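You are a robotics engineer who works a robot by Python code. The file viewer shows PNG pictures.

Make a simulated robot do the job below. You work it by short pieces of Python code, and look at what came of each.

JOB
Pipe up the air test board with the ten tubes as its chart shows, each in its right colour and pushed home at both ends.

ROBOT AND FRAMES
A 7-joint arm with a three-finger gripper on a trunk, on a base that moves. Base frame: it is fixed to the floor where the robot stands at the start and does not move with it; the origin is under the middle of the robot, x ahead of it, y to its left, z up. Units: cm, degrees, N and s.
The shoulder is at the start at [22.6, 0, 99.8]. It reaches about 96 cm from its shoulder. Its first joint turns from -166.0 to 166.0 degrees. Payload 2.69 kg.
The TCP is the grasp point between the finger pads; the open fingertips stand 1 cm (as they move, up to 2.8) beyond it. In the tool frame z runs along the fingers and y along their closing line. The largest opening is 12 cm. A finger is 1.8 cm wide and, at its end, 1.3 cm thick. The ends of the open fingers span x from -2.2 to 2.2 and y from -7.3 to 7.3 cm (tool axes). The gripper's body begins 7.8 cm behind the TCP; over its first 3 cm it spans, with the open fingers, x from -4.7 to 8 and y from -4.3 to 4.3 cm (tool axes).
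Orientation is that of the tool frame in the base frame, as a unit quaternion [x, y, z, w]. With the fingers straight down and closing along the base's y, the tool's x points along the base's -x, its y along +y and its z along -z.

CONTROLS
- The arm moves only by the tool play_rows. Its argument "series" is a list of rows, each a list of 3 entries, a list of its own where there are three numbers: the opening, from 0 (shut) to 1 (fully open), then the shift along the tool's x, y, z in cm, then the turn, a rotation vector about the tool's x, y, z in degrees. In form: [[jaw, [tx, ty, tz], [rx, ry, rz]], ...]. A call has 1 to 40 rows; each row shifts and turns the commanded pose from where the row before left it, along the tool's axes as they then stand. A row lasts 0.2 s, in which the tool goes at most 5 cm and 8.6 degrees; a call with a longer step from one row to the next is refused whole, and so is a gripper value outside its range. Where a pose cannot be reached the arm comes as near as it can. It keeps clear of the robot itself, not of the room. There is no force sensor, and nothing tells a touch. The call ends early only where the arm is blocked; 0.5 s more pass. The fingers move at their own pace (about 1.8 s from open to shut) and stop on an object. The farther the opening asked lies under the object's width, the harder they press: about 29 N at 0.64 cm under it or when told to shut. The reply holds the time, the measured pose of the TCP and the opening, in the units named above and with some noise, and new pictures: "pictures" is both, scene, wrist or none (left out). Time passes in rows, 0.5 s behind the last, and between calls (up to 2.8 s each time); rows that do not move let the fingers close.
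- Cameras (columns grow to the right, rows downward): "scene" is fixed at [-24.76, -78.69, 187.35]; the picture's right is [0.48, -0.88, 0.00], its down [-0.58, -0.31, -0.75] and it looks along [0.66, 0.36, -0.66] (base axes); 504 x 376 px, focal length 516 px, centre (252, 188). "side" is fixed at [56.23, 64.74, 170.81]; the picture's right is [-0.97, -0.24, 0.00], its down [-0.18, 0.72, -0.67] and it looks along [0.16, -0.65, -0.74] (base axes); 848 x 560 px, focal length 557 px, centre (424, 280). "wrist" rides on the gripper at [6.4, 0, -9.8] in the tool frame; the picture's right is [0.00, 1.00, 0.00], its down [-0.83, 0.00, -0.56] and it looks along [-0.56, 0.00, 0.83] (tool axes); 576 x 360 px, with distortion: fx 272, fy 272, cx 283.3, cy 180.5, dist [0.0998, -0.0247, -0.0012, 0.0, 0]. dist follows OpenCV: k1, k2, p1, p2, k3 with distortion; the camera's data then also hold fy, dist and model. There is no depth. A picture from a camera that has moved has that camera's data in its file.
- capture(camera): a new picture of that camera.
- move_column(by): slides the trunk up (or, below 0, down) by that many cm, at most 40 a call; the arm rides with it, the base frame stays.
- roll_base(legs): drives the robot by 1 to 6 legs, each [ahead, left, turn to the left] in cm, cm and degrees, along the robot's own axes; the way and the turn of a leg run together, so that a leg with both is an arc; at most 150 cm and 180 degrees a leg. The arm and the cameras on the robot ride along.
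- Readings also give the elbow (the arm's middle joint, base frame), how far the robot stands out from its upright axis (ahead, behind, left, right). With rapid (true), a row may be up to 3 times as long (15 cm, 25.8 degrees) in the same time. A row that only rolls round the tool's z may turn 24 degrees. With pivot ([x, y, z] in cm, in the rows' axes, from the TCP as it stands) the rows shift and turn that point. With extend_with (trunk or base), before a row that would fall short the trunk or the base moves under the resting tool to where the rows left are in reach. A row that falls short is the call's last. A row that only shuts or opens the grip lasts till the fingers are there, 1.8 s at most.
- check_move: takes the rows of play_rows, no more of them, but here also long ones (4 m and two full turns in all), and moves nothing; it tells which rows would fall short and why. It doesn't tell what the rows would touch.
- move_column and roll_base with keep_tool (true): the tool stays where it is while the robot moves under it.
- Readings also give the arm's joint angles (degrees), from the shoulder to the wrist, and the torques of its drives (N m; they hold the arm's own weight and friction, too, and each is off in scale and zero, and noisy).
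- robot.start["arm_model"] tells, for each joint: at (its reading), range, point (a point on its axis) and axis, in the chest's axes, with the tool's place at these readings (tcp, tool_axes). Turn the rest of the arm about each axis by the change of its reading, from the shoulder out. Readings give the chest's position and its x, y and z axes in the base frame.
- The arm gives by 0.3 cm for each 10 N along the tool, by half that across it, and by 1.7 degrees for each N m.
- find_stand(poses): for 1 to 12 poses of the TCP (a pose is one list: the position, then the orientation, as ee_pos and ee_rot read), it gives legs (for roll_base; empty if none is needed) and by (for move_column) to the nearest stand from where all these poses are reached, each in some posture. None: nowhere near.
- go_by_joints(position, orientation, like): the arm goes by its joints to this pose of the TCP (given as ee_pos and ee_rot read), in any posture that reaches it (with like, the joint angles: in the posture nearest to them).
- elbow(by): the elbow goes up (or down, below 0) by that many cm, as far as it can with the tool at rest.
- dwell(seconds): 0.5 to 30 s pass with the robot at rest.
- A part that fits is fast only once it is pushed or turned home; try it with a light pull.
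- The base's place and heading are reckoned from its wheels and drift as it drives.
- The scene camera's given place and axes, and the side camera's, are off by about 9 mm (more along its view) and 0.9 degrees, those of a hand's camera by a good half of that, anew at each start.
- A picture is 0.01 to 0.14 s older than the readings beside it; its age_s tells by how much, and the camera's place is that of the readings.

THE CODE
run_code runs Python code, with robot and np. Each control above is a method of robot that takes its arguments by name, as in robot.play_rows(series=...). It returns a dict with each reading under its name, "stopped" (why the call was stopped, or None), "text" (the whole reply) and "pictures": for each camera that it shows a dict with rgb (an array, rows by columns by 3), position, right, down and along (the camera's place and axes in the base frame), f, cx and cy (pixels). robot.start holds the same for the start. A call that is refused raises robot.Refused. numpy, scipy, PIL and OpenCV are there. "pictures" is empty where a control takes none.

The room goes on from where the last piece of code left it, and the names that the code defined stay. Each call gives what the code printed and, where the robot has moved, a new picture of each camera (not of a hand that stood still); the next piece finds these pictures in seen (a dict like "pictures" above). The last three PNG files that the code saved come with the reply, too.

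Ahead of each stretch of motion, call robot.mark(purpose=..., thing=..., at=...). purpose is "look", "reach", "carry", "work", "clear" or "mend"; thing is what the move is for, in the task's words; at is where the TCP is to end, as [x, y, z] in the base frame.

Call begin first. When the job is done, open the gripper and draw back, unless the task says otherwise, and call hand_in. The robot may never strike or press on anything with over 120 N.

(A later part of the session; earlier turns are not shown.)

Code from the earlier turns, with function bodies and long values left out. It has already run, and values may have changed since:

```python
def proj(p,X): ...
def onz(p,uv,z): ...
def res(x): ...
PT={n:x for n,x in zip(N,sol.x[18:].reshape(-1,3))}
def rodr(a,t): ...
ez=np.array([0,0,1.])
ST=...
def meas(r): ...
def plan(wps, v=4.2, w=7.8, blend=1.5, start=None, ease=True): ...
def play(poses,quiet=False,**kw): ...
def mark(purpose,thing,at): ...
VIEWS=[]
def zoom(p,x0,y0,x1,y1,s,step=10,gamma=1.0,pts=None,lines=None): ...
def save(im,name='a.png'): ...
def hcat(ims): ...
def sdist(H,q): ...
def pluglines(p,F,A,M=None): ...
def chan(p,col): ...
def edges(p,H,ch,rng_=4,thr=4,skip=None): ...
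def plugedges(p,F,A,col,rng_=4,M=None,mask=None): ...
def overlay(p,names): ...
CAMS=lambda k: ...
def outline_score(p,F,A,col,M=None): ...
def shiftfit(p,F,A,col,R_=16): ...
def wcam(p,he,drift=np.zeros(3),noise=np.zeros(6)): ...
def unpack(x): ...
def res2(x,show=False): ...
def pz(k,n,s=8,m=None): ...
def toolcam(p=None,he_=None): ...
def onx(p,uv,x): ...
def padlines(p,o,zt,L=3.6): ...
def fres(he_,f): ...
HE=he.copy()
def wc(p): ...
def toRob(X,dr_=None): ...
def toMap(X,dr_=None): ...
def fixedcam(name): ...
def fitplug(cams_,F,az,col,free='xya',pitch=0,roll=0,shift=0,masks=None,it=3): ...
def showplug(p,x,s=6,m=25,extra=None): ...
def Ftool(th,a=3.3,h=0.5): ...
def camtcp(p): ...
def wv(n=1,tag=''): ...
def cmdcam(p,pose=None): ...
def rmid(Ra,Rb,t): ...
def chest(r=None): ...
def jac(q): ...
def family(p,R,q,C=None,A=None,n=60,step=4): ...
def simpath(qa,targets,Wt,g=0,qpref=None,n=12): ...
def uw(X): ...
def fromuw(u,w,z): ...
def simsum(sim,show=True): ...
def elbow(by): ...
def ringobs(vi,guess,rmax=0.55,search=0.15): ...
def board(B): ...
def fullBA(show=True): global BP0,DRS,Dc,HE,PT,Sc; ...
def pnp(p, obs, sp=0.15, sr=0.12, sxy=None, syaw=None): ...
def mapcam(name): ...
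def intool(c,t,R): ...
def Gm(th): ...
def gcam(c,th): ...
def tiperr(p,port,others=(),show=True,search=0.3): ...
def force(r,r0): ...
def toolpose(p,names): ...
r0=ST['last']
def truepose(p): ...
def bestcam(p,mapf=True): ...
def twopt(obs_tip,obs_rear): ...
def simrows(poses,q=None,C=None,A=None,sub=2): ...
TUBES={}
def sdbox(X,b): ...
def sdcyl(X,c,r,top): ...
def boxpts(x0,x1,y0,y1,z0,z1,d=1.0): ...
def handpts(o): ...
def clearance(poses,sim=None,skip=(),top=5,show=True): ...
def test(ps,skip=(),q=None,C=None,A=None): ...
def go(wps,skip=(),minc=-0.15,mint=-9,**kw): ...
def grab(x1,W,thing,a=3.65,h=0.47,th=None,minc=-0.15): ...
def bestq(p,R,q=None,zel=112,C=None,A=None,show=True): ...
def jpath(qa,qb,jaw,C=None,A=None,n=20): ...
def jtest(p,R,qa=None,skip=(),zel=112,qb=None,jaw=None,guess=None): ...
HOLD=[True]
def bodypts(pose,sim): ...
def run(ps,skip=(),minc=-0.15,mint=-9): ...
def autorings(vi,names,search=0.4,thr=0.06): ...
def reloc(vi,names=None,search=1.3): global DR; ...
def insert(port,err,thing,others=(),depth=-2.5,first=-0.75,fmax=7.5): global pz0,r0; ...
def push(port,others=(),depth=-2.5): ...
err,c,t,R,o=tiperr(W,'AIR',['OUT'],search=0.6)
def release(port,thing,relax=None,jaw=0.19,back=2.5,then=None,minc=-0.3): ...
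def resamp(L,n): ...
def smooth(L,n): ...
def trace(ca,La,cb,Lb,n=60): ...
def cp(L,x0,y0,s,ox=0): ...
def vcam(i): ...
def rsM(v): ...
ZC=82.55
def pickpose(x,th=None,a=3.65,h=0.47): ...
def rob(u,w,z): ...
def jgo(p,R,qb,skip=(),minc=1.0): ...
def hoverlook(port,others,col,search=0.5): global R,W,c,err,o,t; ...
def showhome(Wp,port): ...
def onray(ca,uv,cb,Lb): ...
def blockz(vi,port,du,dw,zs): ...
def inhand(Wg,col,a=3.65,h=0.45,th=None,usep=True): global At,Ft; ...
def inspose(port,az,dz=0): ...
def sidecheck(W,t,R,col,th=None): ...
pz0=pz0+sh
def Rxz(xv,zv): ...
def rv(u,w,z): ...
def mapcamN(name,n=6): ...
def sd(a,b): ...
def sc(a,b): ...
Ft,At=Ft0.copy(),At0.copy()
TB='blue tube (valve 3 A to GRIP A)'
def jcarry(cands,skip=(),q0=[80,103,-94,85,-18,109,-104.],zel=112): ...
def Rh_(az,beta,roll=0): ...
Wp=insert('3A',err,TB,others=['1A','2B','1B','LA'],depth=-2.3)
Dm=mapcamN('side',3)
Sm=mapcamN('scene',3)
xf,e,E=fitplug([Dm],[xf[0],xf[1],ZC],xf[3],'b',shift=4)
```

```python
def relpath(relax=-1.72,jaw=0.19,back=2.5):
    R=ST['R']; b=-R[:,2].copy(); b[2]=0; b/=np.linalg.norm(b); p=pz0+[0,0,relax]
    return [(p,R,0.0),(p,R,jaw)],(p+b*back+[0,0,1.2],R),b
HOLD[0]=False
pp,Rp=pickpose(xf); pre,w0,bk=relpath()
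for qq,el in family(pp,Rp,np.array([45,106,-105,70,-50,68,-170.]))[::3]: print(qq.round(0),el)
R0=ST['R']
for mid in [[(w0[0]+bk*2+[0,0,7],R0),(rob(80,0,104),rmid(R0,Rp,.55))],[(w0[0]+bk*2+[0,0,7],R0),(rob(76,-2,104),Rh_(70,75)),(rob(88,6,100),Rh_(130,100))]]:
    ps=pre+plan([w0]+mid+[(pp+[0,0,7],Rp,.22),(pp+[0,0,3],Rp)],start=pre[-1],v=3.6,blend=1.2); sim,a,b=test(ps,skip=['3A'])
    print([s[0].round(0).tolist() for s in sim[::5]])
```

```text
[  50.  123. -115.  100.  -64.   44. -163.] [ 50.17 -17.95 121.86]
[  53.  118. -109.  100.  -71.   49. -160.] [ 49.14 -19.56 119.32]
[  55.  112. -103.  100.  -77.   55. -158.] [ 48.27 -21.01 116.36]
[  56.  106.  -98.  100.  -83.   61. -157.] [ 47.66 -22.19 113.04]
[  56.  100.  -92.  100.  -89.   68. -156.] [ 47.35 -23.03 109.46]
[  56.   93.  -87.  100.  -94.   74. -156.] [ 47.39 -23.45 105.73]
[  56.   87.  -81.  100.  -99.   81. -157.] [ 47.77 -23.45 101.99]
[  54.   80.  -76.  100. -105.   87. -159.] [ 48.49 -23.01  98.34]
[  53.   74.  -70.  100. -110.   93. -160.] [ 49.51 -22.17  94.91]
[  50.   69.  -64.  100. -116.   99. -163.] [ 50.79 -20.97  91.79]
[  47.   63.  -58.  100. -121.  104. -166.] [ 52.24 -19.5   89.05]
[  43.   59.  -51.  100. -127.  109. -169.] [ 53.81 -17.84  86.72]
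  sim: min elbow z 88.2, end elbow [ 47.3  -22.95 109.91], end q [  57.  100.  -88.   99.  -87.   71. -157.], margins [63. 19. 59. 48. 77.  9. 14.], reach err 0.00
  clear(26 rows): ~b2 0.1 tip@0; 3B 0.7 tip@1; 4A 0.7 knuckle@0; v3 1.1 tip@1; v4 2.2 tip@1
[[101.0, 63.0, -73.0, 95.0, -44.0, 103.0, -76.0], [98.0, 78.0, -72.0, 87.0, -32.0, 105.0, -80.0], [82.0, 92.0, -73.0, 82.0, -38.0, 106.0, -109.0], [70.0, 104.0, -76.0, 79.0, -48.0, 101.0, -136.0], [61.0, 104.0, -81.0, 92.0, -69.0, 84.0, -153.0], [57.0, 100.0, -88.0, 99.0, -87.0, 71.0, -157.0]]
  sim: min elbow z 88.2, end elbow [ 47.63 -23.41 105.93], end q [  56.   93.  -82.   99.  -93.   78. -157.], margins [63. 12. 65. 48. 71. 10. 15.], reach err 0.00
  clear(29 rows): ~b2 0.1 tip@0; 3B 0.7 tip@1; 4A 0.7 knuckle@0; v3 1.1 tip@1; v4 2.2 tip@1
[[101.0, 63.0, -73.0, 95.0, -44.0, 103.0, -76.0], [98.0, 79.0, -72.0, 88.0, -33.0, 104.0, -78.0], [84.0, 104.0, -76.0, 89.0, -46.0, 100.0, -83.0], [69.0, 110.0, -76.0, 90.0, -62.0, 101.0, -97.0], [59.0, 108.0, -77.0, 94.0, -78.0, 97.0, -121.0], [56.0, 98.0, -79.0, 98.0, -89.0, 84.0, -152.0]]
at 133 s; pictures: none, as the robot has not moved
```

```python
HOLD[0]=True
r=release('3A',TB,relax=-1.72,then=[(w0[0]+bk*2+[0,0,7],R0),(rob(80,0,104),rmid(R0,Rp,.55)),(pp+[0,0,7],Rp,.22),(pp+[0,0,3],Rp)])
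Wh=wv(1,'hover b2b')
x1,e,E=fitplug([bestcam(Wh)],xf[:3],xf[3],'b',shift=14); print(x1,e,x1-xf)
save(showplug(bestcam(Wh),x1,6,40),'a.png')
```

```text
relax to -1.72
  sim: min elbow z 88.2, end elbow [ 47.3  -22.95 109.91], end q [  57.  100.  -88.   99.  -87.   71. -157.], margins [63. 19. 59. 48. 77.  9. 14.], reach err 0.00
  clear(26 rows): ~b2 0.1 tip@0; 3B 0.7 tip@1; 4A 0.7 knuckle@0; v3 1.1 tip@1; v4 2.2 tip@1
t 139.3 pos [ 91.18 -21.45  88.46] err [-0.06 -0.03  0.04] rot err [ 0.01 -0.02  0.01] open 2.56 stopped None
  q [56.4, 96.5, -85.3, 99.3, -90.4, 75.2, -157.0] elbow [47.35, -23.28, 107.97] chest z 103.5
  view 54 hover b2b cam-cmd [-0.05  0.11  0.12] [0.08 0.17 0.11]
[ 95.   -20.45  82.55 -13.4    0.     0.  ] 0.3018838924456971 [ 0.23  0.25  0.   -2.92  0.    0.  ]
at 139 s; pictures: scene, wrist, side, a.png
```

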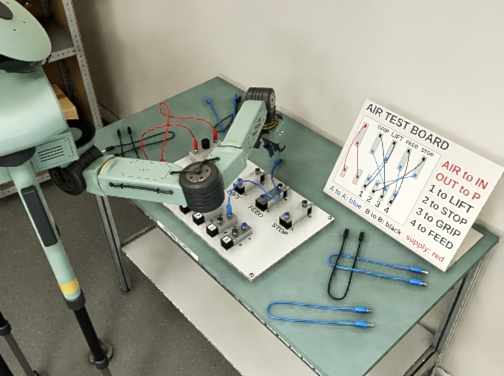

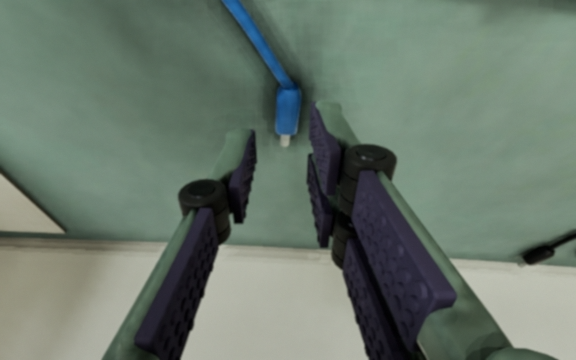

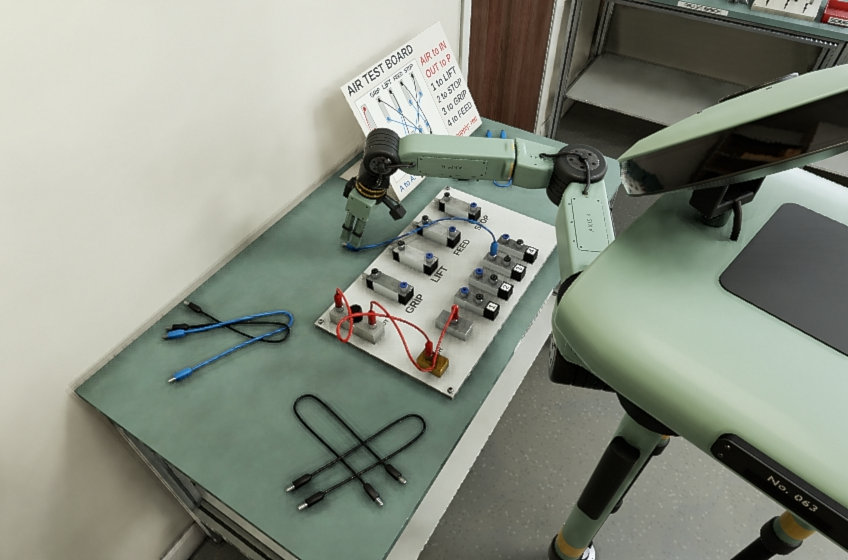

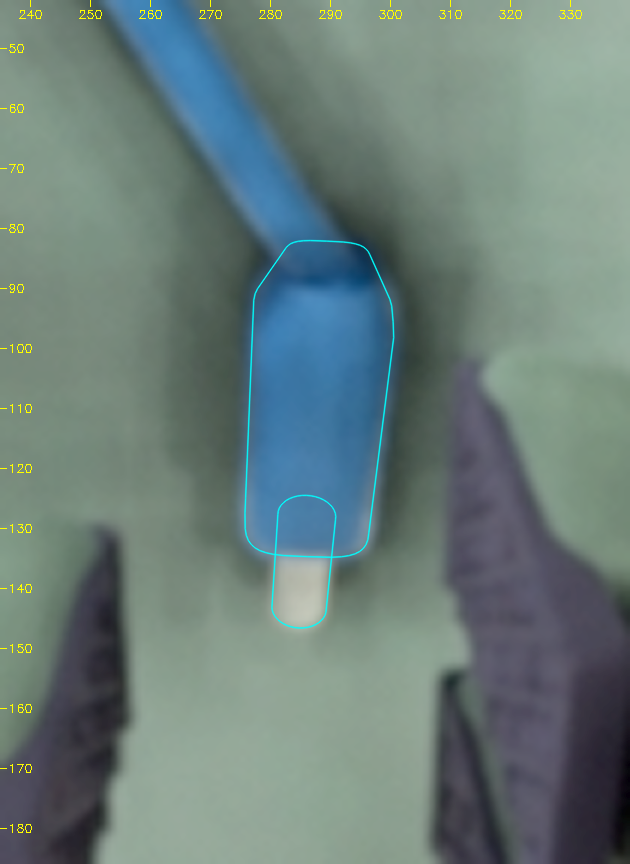

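```python
r=grab(x1,Wh,TB); Wg=wv(1,'held b2b'); im=inhand(Wg,'b'); print(Ft,At); save(im,'a.png')
p0,R0=ST['p'],ST['R']
for az in (65,75):
    ph_,Rh=inspose('GA',az,2.2)
    ps=plan([(p0+[0,0,4],R0),(rob(88,16,101),rmid(R0,Rh,.35)),(rob(78,18,103),rmid(R0,Rh,.8)),(ph_+[0,0,3.5],Rh),(ph_,Rh)],blend=1.5)
    sim,a,b=test(ps+[(ph_-[0,0,z],Rh,0) for z in (1,2,3,3.75)],skip=['GA','b2'])
    print({k:v for k,v in b.items() if v[1] in('forearm','elbow','upper','wrist') and v[0]<10})
```

```text
sim: min elbow z 106.7, end elbow [ 47.81 -23.42 106.66], end q [  56.   95.  -88.  101.  -94.   73. -152.], margins [108.  28.  59.  46.  70.  40.  17.], reach err 0.00
  clear(6 rows): table 0.0 tip@3; ~b2 0.6 tip@5; board 3.6 tip@3; LB 3.7 cam@5; c2 5.2 cam@5
t 141.1 pos [ 91.52 -20.89  85.4 ] err [-0.03  0.2   0.06] rot err [0.2  0.22 0.32] open 1.3 stopped None
  q [55.6, 95.0, -88.2, 100.2, -93.8, 73.2, -152.3] elbow [47.68, -23.24, 106.7] chest z 103.5
  view 55 held b2b cam-cmd [-0.01  0.17  0.2 ] [0.25 0.24 0.31]
  in hand [-1.24 -0.04  3.52] 0.51 pitch free [-1.24 -0.04  3.52] [-1.1  -0.98] 0.48
[-1.27 -0.04  3.57] [-0.94 -0.01  0.34]
  sim: min elbow z 96.6, end elbow [ 31.48 -21.21  96.64], end q [ 83.  79. -90. 105. -32.  77. -82.], margins [81. 21. 57. 42. 71. 20. 20.], reach err 0.00
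  clear(24 rows): c1 0.0 plug@23; table 1.7 plug@0; LA 2.2 link@23; c2 2.7 box@23; board 2.8 plug@23
{'SA': (6.4, 'wrist', 23), '4B': (6.5, 'forearm', 23), '4A': (6.6, 'forearm', 23), 'coil4': (7.2, 'forearm', 23), 'c4': (7.5, 'wrist', 23), 'v4': (7.8, 'forearm', 23), '3B': (9.1, 'forearm', 23), 'coil3': (9.5, 'forearm', 23), 'SB': (9.6, 'wrist', 23)}
  sim: min elbow z 98.9, end elbow [ 35.56 -22.74  98.89], end q [ 75.  83. -92.  97. -27.  85. -89.], margins [88. 21. 55. 47. 71. 17. 20.], reach err 0.00
  clear(23 rows): c1 0.0 plug@22; table 1.8 plug@0; LA 2.2 box@22; c2 2.7 box@22; board 2.8 plug@22
{'SA': (6.2, 'wrist', 22), 'SB': (7.3, 'wrist', 22), '4A': (7.4, 'forearm', 22), 'c4': (7.5, 'wrist', 22), '4B': (7.5, 'forearm', 22), 'coil4': (8.4, 'forearm', 22), 'v4': (8.8, 'forearm', 22)}
at 141 s; pictures: scene, wrist, side, a.png
```

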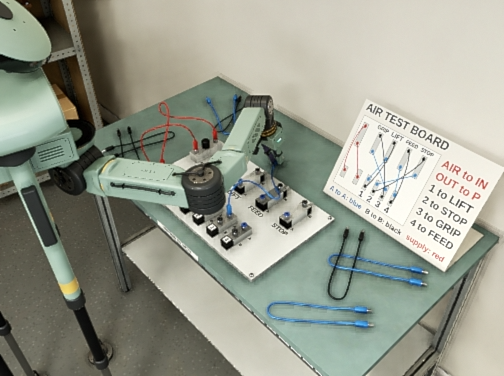

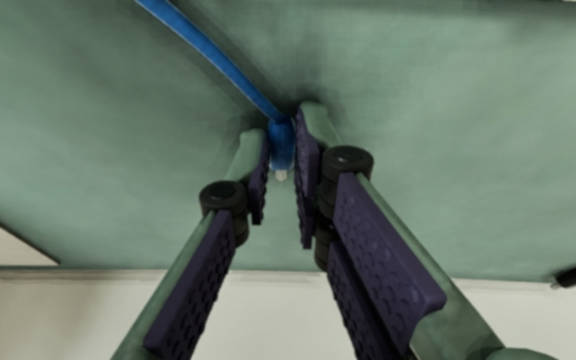

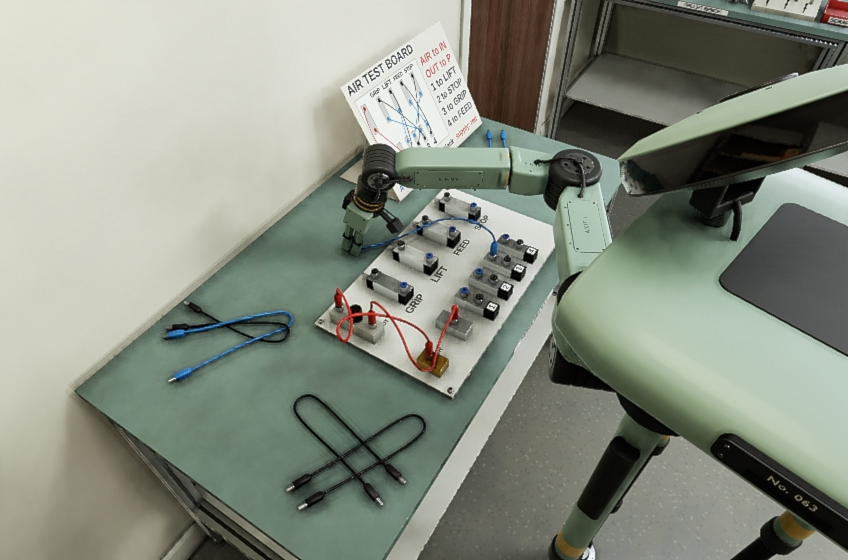

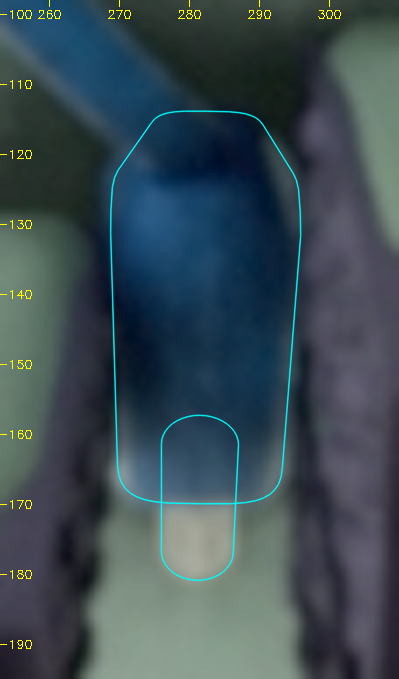

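```python
ph_,Rh=inspose('GA',72,2.2)
mark('carry',TB,ph_)
r=go([(p0+[0,0,4],R0),(rob(89,18,104),rmid(R0,Rh,.3)),(rob(78,21,108),rmid(R0,Rh,.8)),(ph_+[0,0,4],Rh),(ph_,Rh)],blend=2,skip=['b2'])
hoverlook('GA',['GB','1A','1B','LA','LB'],'b')
```

```text
sim: min elbow z 99.9, end elbow [ 34.27 -22.56  99.95], end q [ 78.  84. -88. 100. -26.  83. -84.], margins [86. 18. 59. 47. 72. 17. 20.], reach err 0.00
  clear(20 rows): table 1.7 plug@0; GA 2.2 plug@19; c1 3.8 plug@19; board 4.2 tip@0; LA 5.1 box@19
t 145.5 pos [ 76.55 -11.33  93.64] err [0.29 0.05 0.05] rot err [ 0.01 -0.11  0.14] open 1.3 stopped None
  q [77.1, 83.2, -86.3, 100.1, -26.7, 83.2, -82.9] elbow [34.29, -22.37, 99.03] chest z 102.91
  view 56 over GA cam-cmd [ 0.17 -0.05 -0.17] [ 0.1  -0.21 -0.08]
  ring GA [278.48 197.3 ] 0.005  ring GB [390.15 198.69] 0.226  ring 1A [ 62.07 289.63] 0.008  ring 1B [ -2.93 286.59] 0.511  ring LA [293.42 375.28] 0.302  ring LB [454.8  393.86] 0.565
  pnp [-0.   -0.04  0.03  0.   -0.06  0.16] 0.16 tip-port (u,w,z) [ 0.19 -0.01  2.07] axis [ 0.  0. -1.]
at 146 s; pictures: scene, wrist, side, a.png
```

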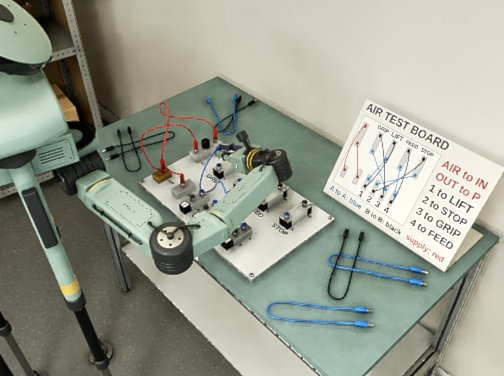

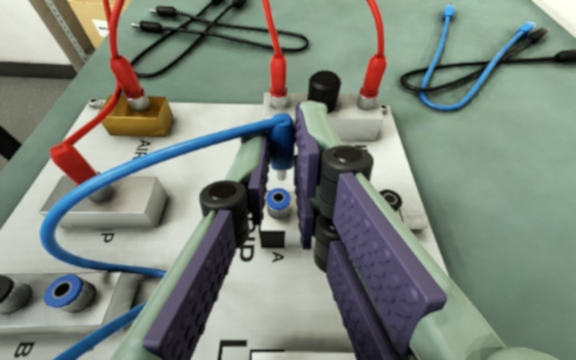

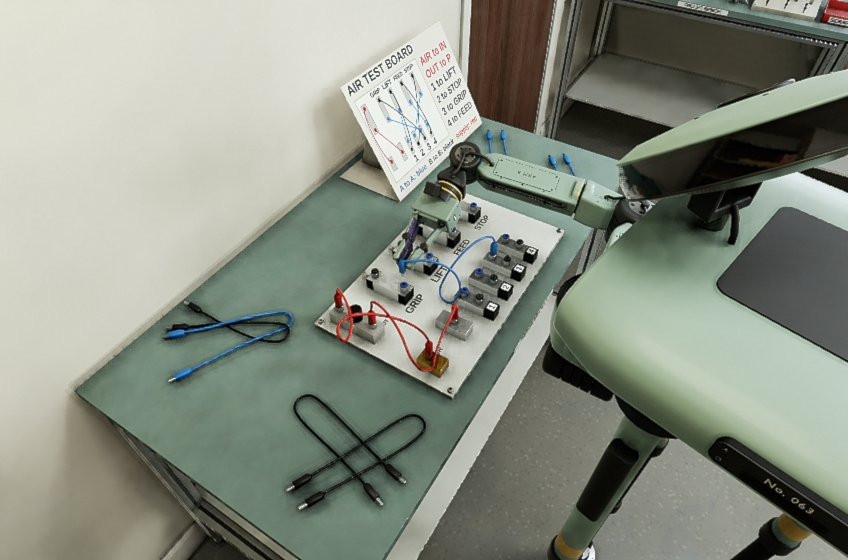

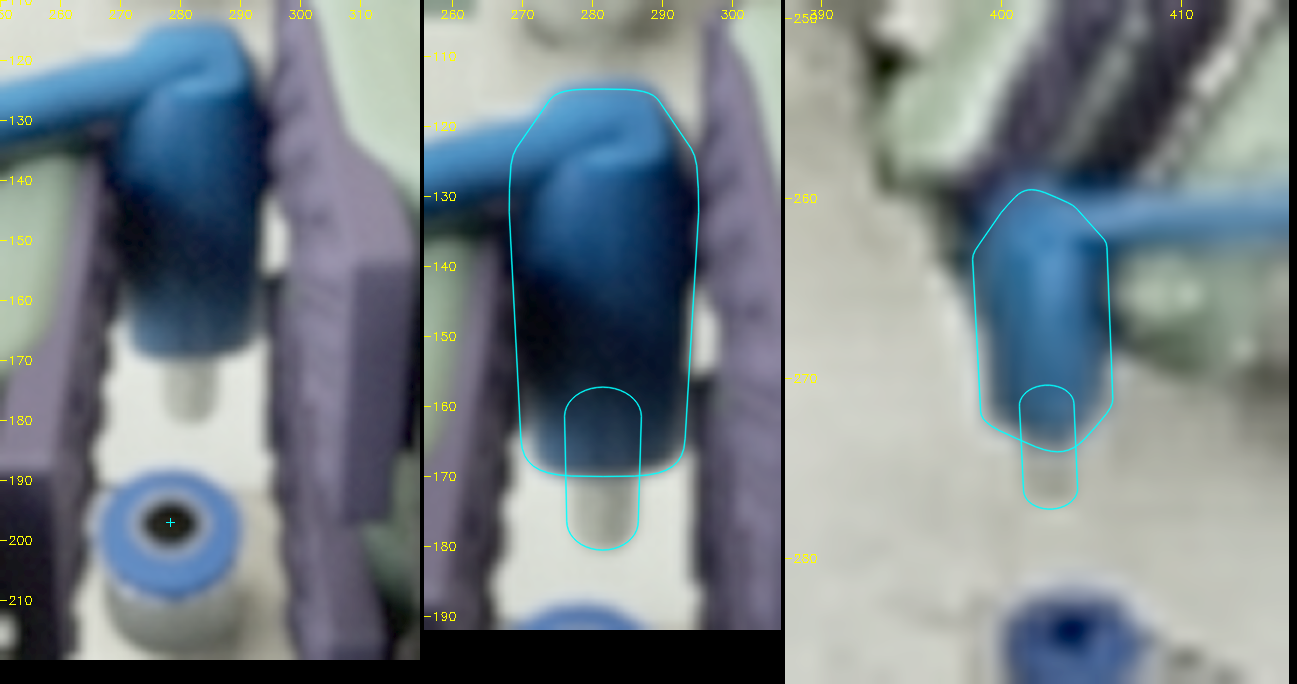

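```python
Wp=insert('GA',err,TB,others=['GB','1A'],depth=-2.3); showhome(Wp,'GA')
```

```text
entered: F [ -2.02  -0.51 -11.69] err [-0.05  0.06  0.59] open 1.3
  view 57 stuck GA cam-cmd [-0.05 -0.26  0.35] [ 0.61 -0.5  -0.  ]
Traceback (most recent call last):
  File "code107", line 1, in <module>
    Wp=insert('GA',err,TB,others=['GB','1A'],depth=-2.3); showhome(Wp,'GA')
  File "code47", line 9, in insert
    W=wv(1,'stuck '+port); save(zoom(W,240,100,330,220,7,gamma=.6),'a.png'); raise RuntimeError('load too high at the mouth')
                                                                             ^^^^^^^^^^^^^^^^^^^^^^^^^^^^^^^^^^^^^^^^^^^^^^^^
RuntimeError: load too high at the mouth
at 147 s; pictures: scene, wrist, side, a.png
```

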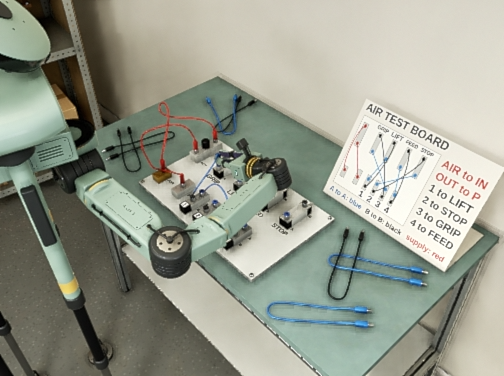

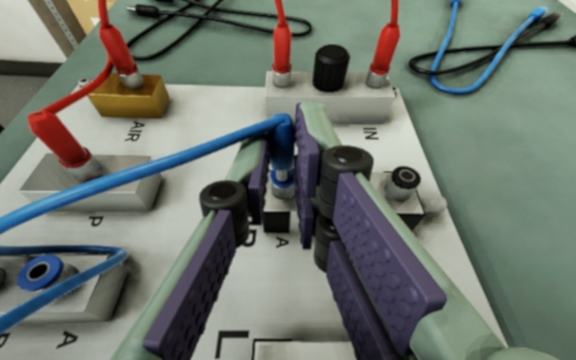

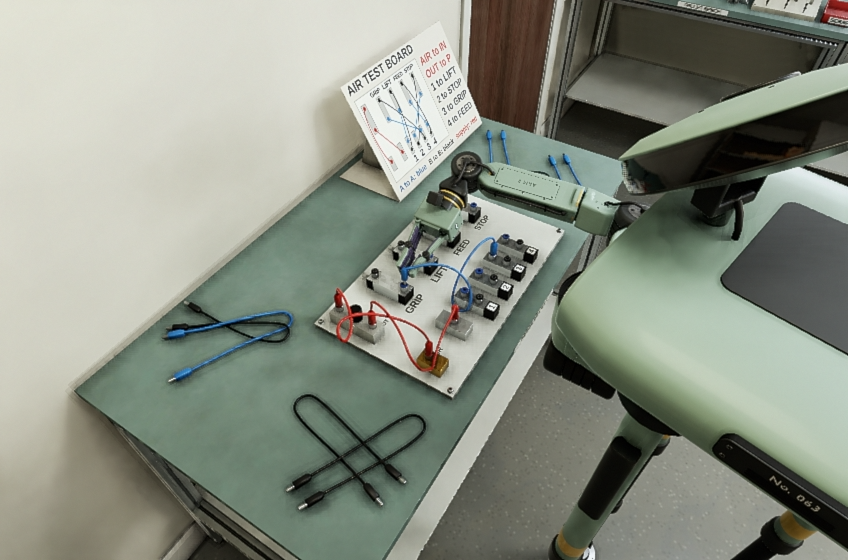

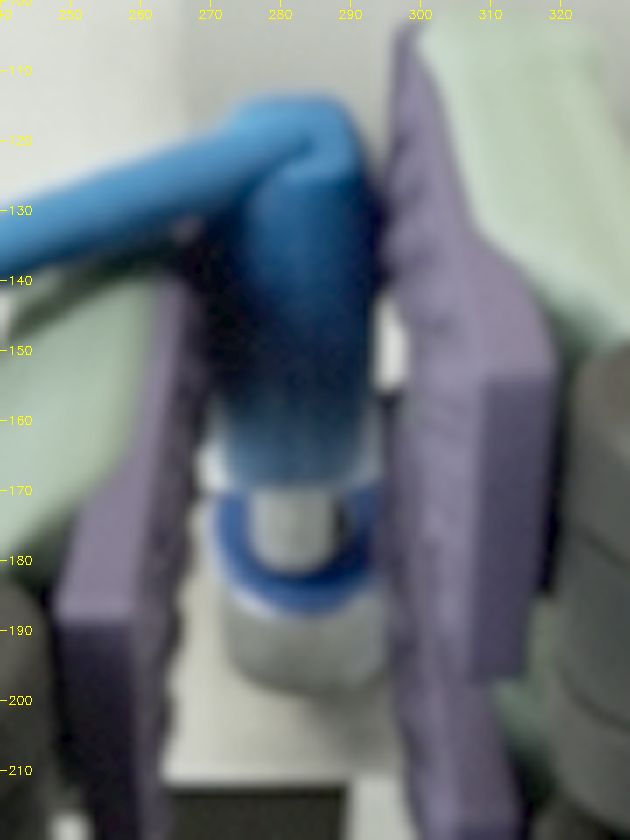

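```python
W=VIEWS[-1]
e_,c,t,R,o=tiperr(W,'GB',['1A'],search=.4)
print(uw(t+R@(Ft+At*1.42)-PT['GA']))
tc=toolcam(W,HE)
th_=np.linspace(0,2*np.pi,40); ring=lambda r_:proj(c,PT['GA']+r_*np.c_[np.cos(th_),np.sin(th_),0*th_])
tipc=t+R@(Ft+At*1.42); tipr=proj(c,tipc+0.25*np.c_[np.cos(th_),np.sin(th_),0*th_])
save(hcat([zoom(W,260,155,305,205,16,gamma=.7,step=5,lines=[(ring(.62),(255,255,0)),(ring(.25),(255,255,0)),(tipr,(255,0,0))]),zoom(W,260,155,305,205,16,gamma=.7,step=5)]),'a.png')
print(uw(ST['p']-pz0), uw(meas(ST['last'])[0]-ST['p']))
```

```text
ring GB [407.11 175.6 ] 0.035  ring 1A [ 38.27 271.33] 0.025
  pnp [ 0.03 -0.02  0.06 -0.   -0.05  0.07] 0.06 tip-port (u,w,z) [-7.33 -0.21 -0.17] axis [ 0.01  0.01 -1.  ]
[-0.09 -0.21 -0.04]
[ 0.    0.   -0.75] [-0.07  0.04  0.59]
at 147 s; pictures: a.png
```

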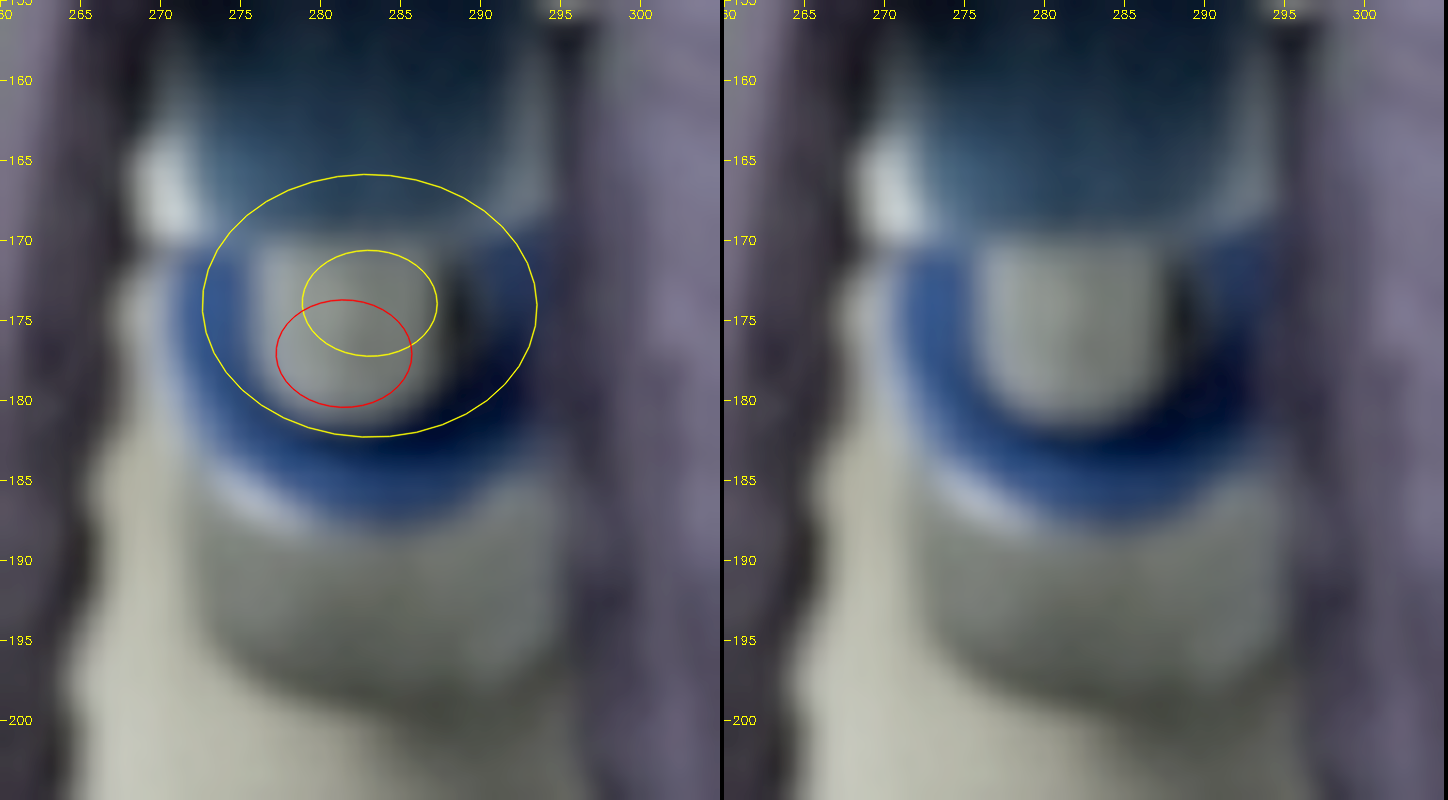

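```python
def retry(port,d,thing,others=(),depth=-2.3,first=-0.75,fmax=7.5):
    global pz0
    R=ST['R']; old=pz0.copy(); pz0=pz0+rv(d[0],d[1],0); mark('mend',thing,pz0-[0,0,1.55])
    r=play([(old+[0,0,0.0],R,0.0),(pz0+[0,0,.25],R,0.0),(pz0+[0,0,-.25],R,0.0),(pz0+[0,0,first],R,0.0)],quiet=True); F=force(r,r0); dz=(meas(r)[0]-ST['p']); print('  entered: F',F,'err',dz)
    if abs(F[2])>fmax:
        W=wv(1,'stuck '+port); save(zoom(W,240,100,330,220,7,gamma=.6),'a.png'); raise RuntimeError('load too high at the mouth')
    mark('work',thing,pz0-[0,0,1.55]); return push(port,others,depth)
Wp=retry('GA',[.09,.18],TB,['GB','1A']); showhome(Wp,'GA')
```

```text
entered: F [-1.52 -0.16 -2.53] err [0.03 0.06 0.26]
  pushed: F [ -0.52   1.14 -15.48] err [ 0.   -0.06  0.74] open 1.3
  view 58 home GA cam-cmd [-0.01 -0.04  0.5 ] [ 0.81 -0.39  0.02]
  tip-port [ 0.04  0.09 -1.63]
at 149 s; pictures: scene, wrist, side, a.png
```

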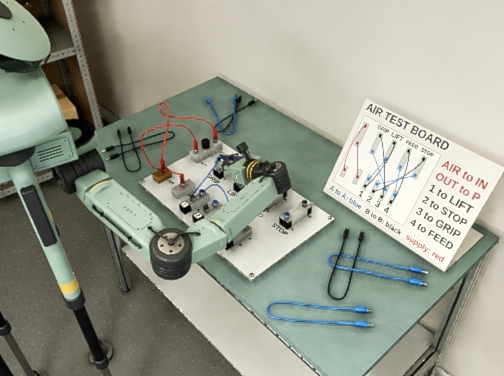

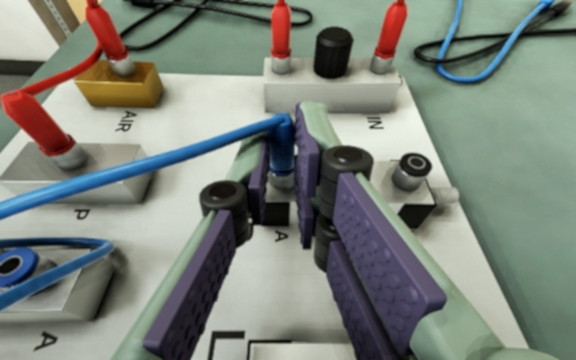

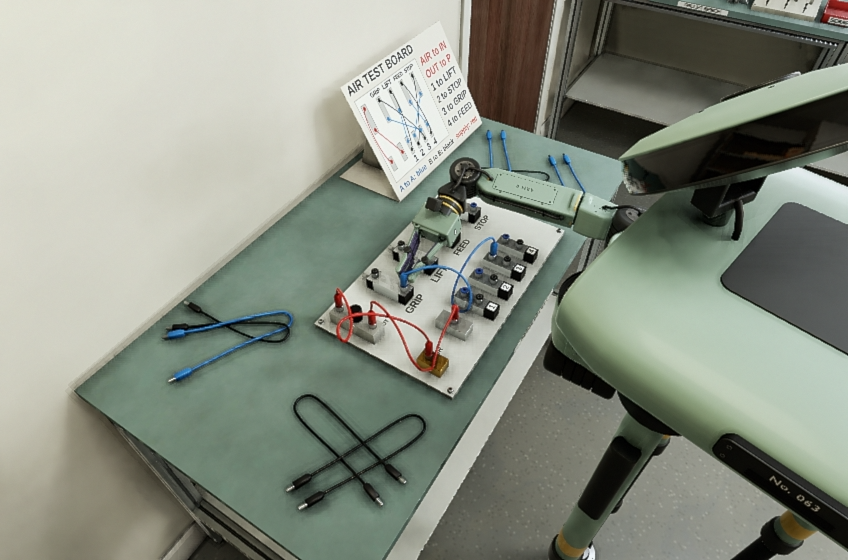

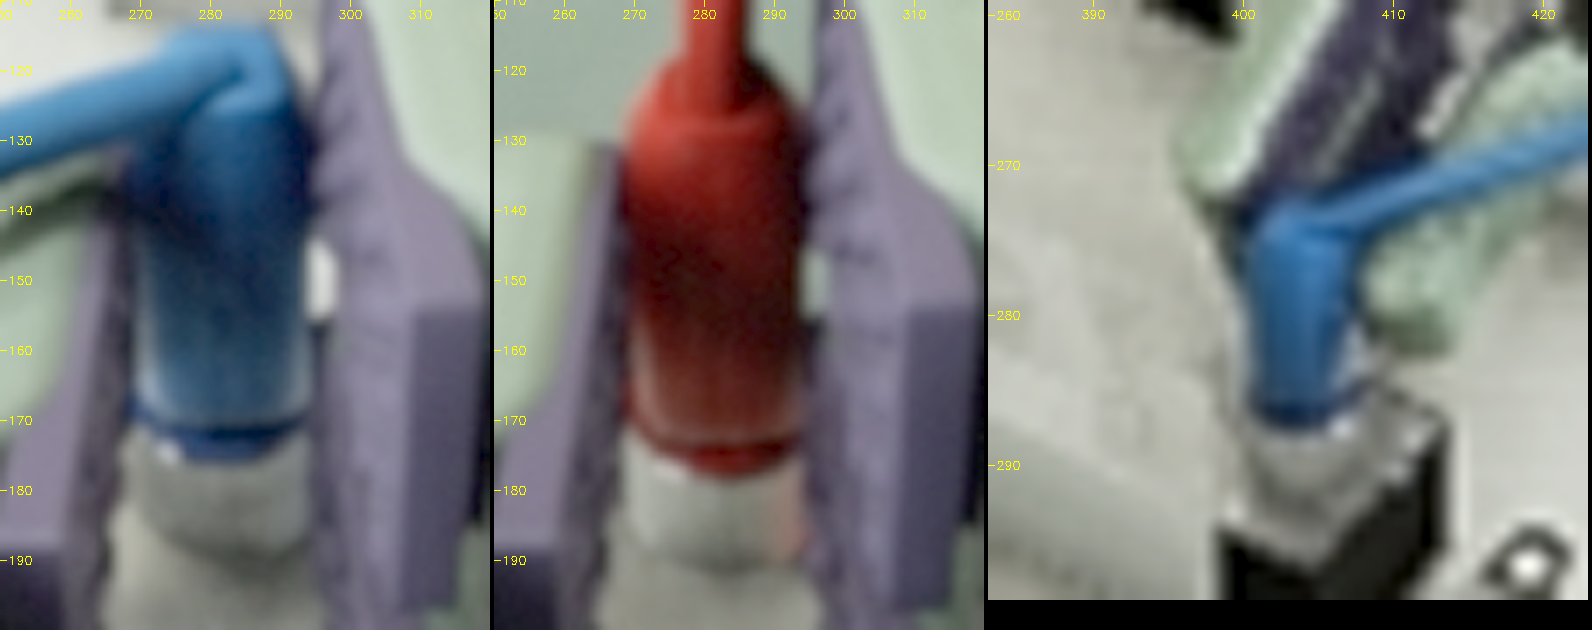

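```python
Dm=mapcamN('side',3); Sm=mapcamN('scene',3)
save(hcat([zoom(Dm,395,225,515,330,7,step=10,gamma=.85),zoom(Sm,185,150,255,220,7,step=10,gamma=.85)]),'b.png')
W=VIEWS[56]; c56=vcam(56)
save(hcat([zoom(W,390,0,576,120,5,step=10,gamma=.85)]),'a.png')
Lb=[(265,382),(450,335),(640,290),(830,245),(1000,212),(1130,196),(1195,208),(1228,260),(1205,320),(1130,362),(1000,405),(830,470),(640,555),(450,655),(325,722)]
Lk=[(408,186),(520,252),(640,320),(800,400),(960,450),(1090,465),(1175,435),(1205,375),(1180,320),(1100,298),(950,293),(780,295),(600,305),(450,318),(298,328)]
Bp=np.array([uw(onz(Dm,sd(*a),82.4)) for a in Lb]); Kp=np.array([uw(onz(Dm,sd(*a),82.4)) for a in Lk]); print(Bp[:,:2].round(1).tolist()); print(Kp[:,:2].round(1).tolist())
save(zoom(W,390,0,576,120,6,step=10,gamma=.85,lines=[(proj(c56,[fromuw(*x) for x in Bp]),(255,255,0)),(proj(c56,[fromuw(*x) for x in Kp]),(255,0,0))]),'a.png')
```

```text
[[109.2, 47.9], [106.7, 44.8], [104.0, 41.7], [101.3, 38.5], [98.7, 35.7], [96.4, 33.8], [94.9, 33.3], [93.3, 34.0], [92.6, 35.6], [93.2, 37.4], [94.8, 39.8], [96.8, 43.1], [98.7, 46.9], [100.2, 50.9], [101.2, 53.5]]
[[110.8, 42.3], [107.1, 42.3], [103.4, 42.3], [98.7, 42.0], [94.7, 41.2], [92.0, 40.0], [91.0, 38.4], [91.5, 36.8], [93.0, 35.9], [95.0, 36.4], [98.0, 38.1], [101.2, 40.1], [104.5, 42.5], [107.1, 44.5], [109.8, 46.5]]
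at 149 s; pictures: b.png, a.png
```

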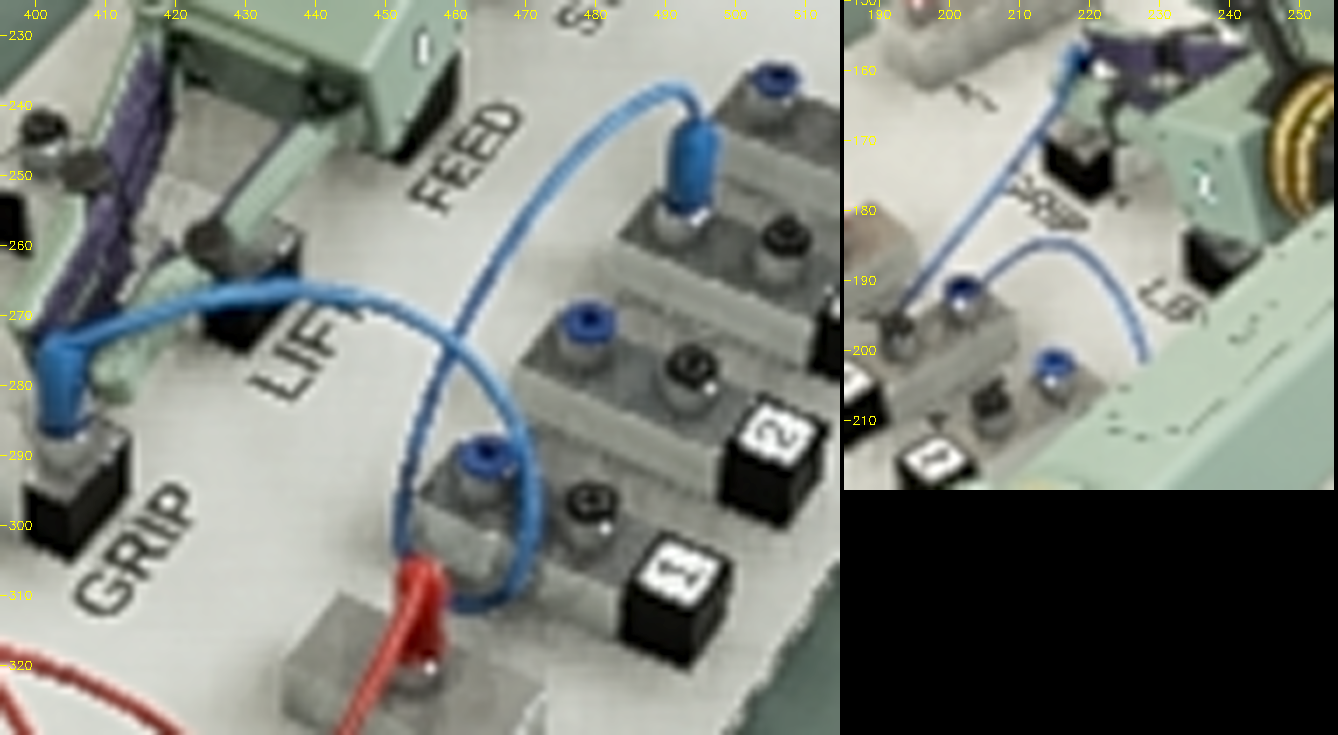

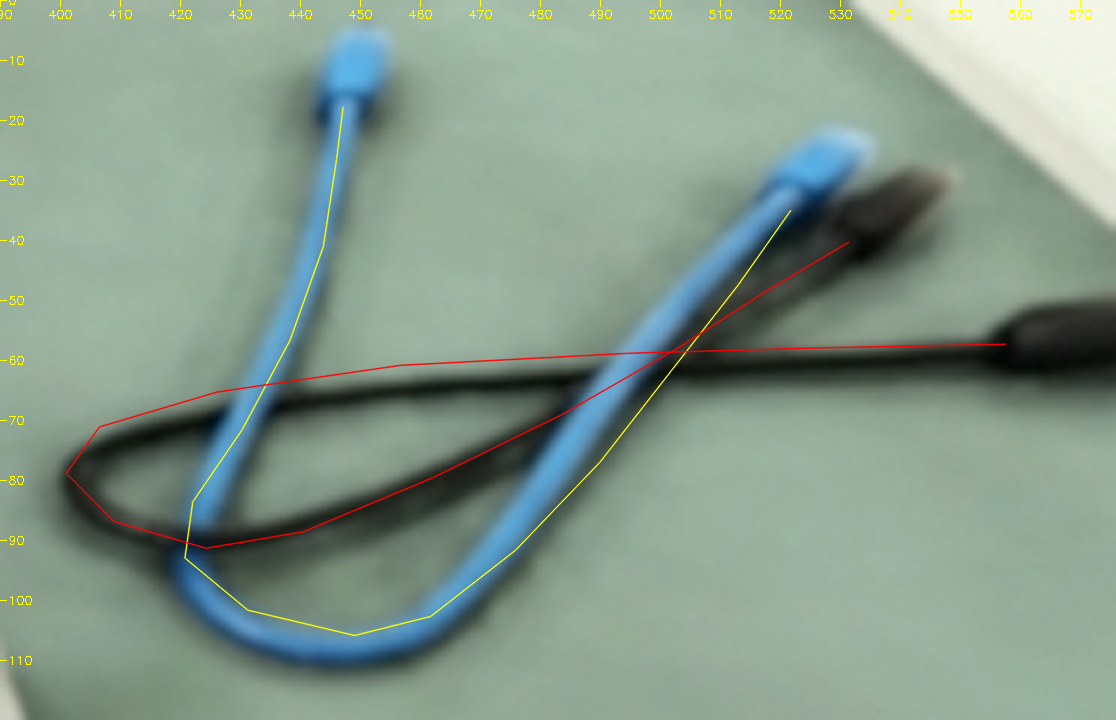

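```python
TUBES['b2']=resamp(np.array([[65.3,-.2,90],[67,1,92],[69,6,90],[69.5,11,86],[68,15,84],[64.5,15,85],[63.5,12.5,89],[66,12,92.5],[71,15,92.5],[76.4,17.8,90.5]]),40)
Rg=Rxz(rv(.85,.5,0),[0,0,-1]); pg=rob(96.3,33.7,81.95+2.75+.1)
pre,w0,bk=relpath(); R0=ST['R']
r=release('GA',TB,relax=-1.72,then=[(w0[0]+bk*1+[0,0,7],R0),(rob(90,20,101),rmid(R0,Rg,.6),.16),(pg+[0,0,7],Rg,.16),(pg+[0,0,3],Rg)])
Wh=wv(1,'hover b1 U'); c=bestcam(Wh); Dm=mapcamN('side',2)
tipm=toMap(pg)-[0,0,2.55]
save(zoom(Wh,150,0,450,260,4,step=20,gamma=.85,lines=[(proj(c,[fromuw(*x) for x in Bp[2:12]]),(255,255,0)),(proj(c,[fromuw(*x) for x in Kp[3:12]]),(255,0,0))],pts=proj(c,[tipm])),'a.png')
```

```text
relax to -1.72
  sim: min elbow z 97.2, end elbow [ 67.26 -12.26 114.03], end q [  19.  108. -100.   79.  -70.   84.   14.], margins [87.  6. 46. 48. 94. 27. 86.], reach err 0.00
  clear(20 rows): ~b2 0.4 tip@0; c1 0.9 tip@0; LA 2.0 box@1; c2 2.6 box@0; table 3.1 tip@19
t 153.7 pos [101.21  -0.15  87.96] err [-0.07  0.11  0.16] rot err [0.21 0.25 0.07] open 1.87 stopped None
  q [19.2, 107.6, -99.1, 78.9, -70.6, 84.9, 14.0] elbow [67.43, -12.13, 113.65] chest z 103.15
  view 59 hover b1 U cam-cmd [-0.17 -0.09  0.31] [0.1  0.25 0.12]
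at 154 s; pictures: scene, wrist, side, a.png
```

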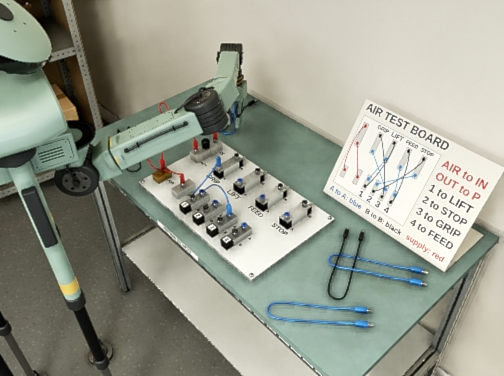

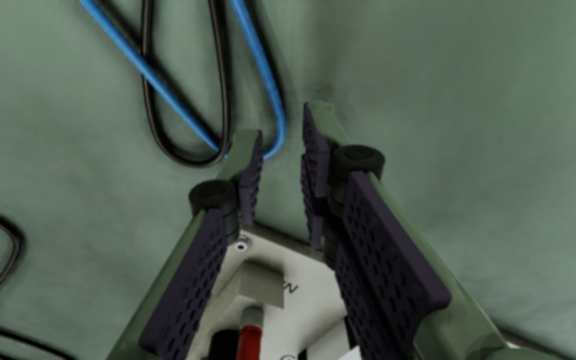

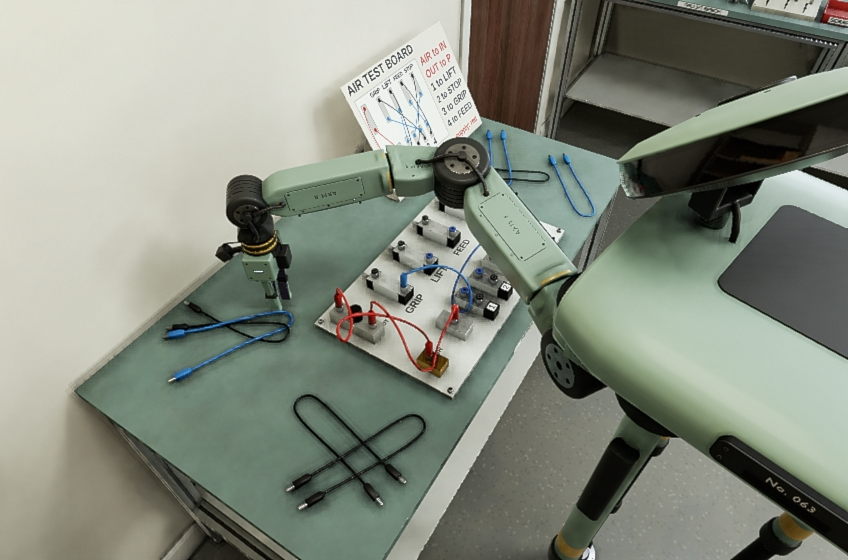

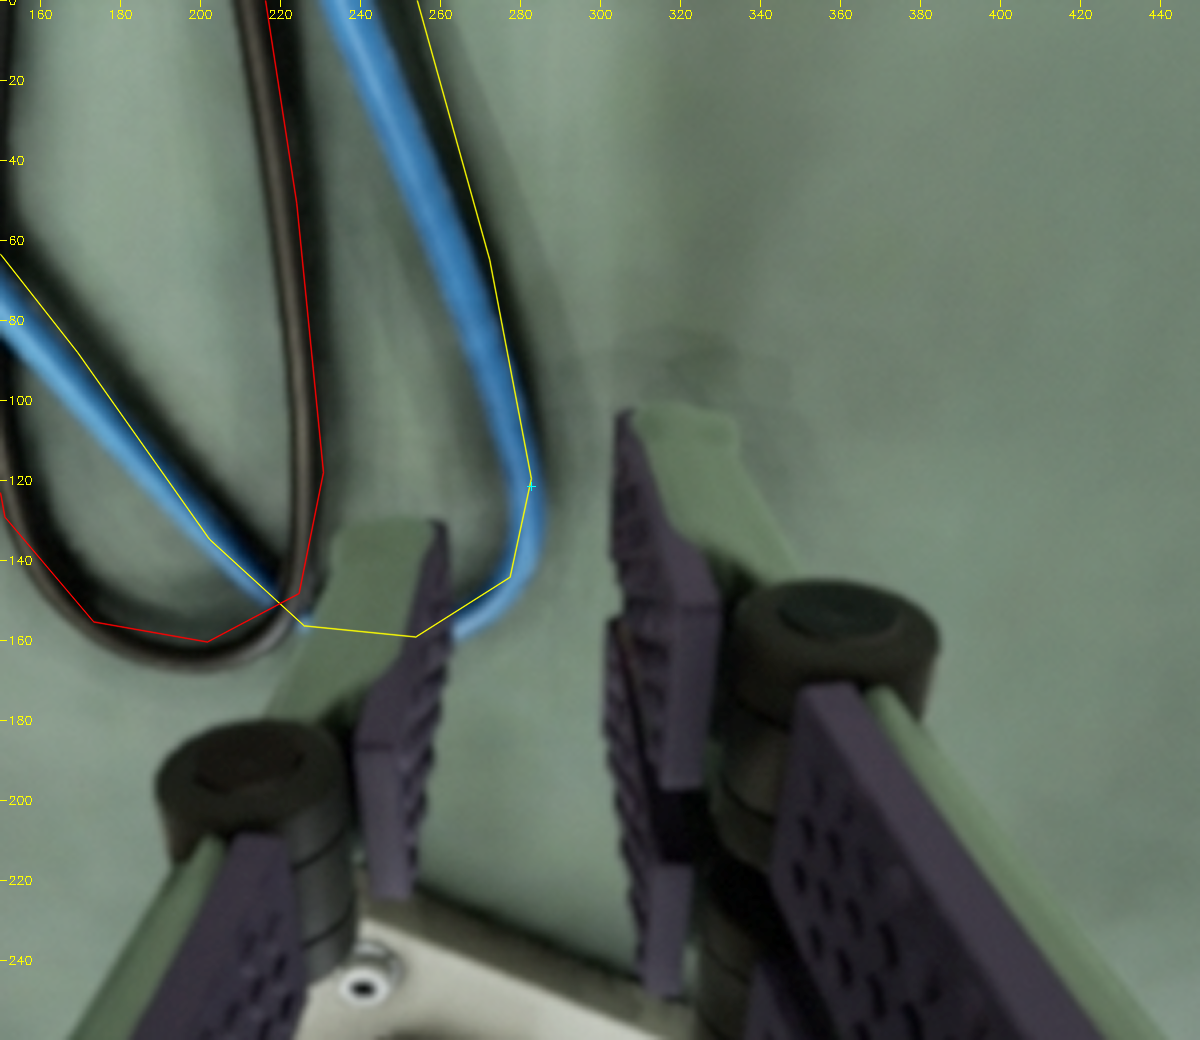

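```python
TB1='blue tube (valve 1 A to LIFT A)'
pg2=pg-[0,0,.2]+Rg[:,0]*0.2-Rg[:,1]*.05
mark('mend',TB1+', drawn out of the black tube\'s loop',rob(99,14,91))
ps=plan([(pg2,Rg)],v=1.8); ps+=[(pg2,Rg,.16),(pg2,Rg,0.0)]
r=run(ps,minc=-.2)
Rg2=rodr(ez,np.radians(-25))@Rg
assert r['opening']>.15
r=go([(rob(96.5,31.5,86.3),Rg),(rob(98,22,89),rmid(Rg,Rg2,.6)),(rob(99,14,91),Rg2)],v=1.6)
Dm=mapcamN('side',2); save(zoom(Dm,155,240,375,400,6,step=20,gamma=.85),'a.png')
```

```text
sim: min elbow z 111.6, end elbow [ 67.71 -12.7  111.55], end q [  19.  104. -100.   79.  -74.   83.   15.], margins [145.  17.  47.  68.  90.  30. 157.], reach err 0.00
  clear(6 rows): table -0.1 tip@5; board 6.2 tip@1; IN 7.9 box@5; ~r1 8.4 box@5; reg 8.6 tip@0
t 155.5 pos [101.45  -0.15  84.85] err [-0.02  0.02  0.25] rot err [0.22 0.14 0.07] open 0.41 stopped None
  q [18.7, 105.2, -101.0, 79.2, -72.5, 82.5, 14.4] elbow [68.0, -12.42, 112.18] chest z 103.15
  sim: min elbow z 112.1, end elbow [ 61.19 -17.39 112.73], end q [ 32. 106. -96.  67. -73.  91.  16.], margins [132.  18.  46.  65.  91.  24. 156.], reach err 0.00
  clear(15 rows): table 0.3 tip@0; board 6.2 tip@0; IN 7.6 box@1; ~r1 7.9 box@2; reg 8.6 tip@1
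t 159.0 pos [ 97.3  -19.79  91.15] err [ 0.06 -0.06  0.15] rot err [ 0.1  -0.13 -0.08] open 0.43 stopped None
  q [31.9, 108.8, -100.0, 66.9, -68.8, 88.4, 14.7] elbow [60.94, -16.99, 114.17] chest z 103.15
at 159 s; pictures: scene, wrist, side, a.png
```

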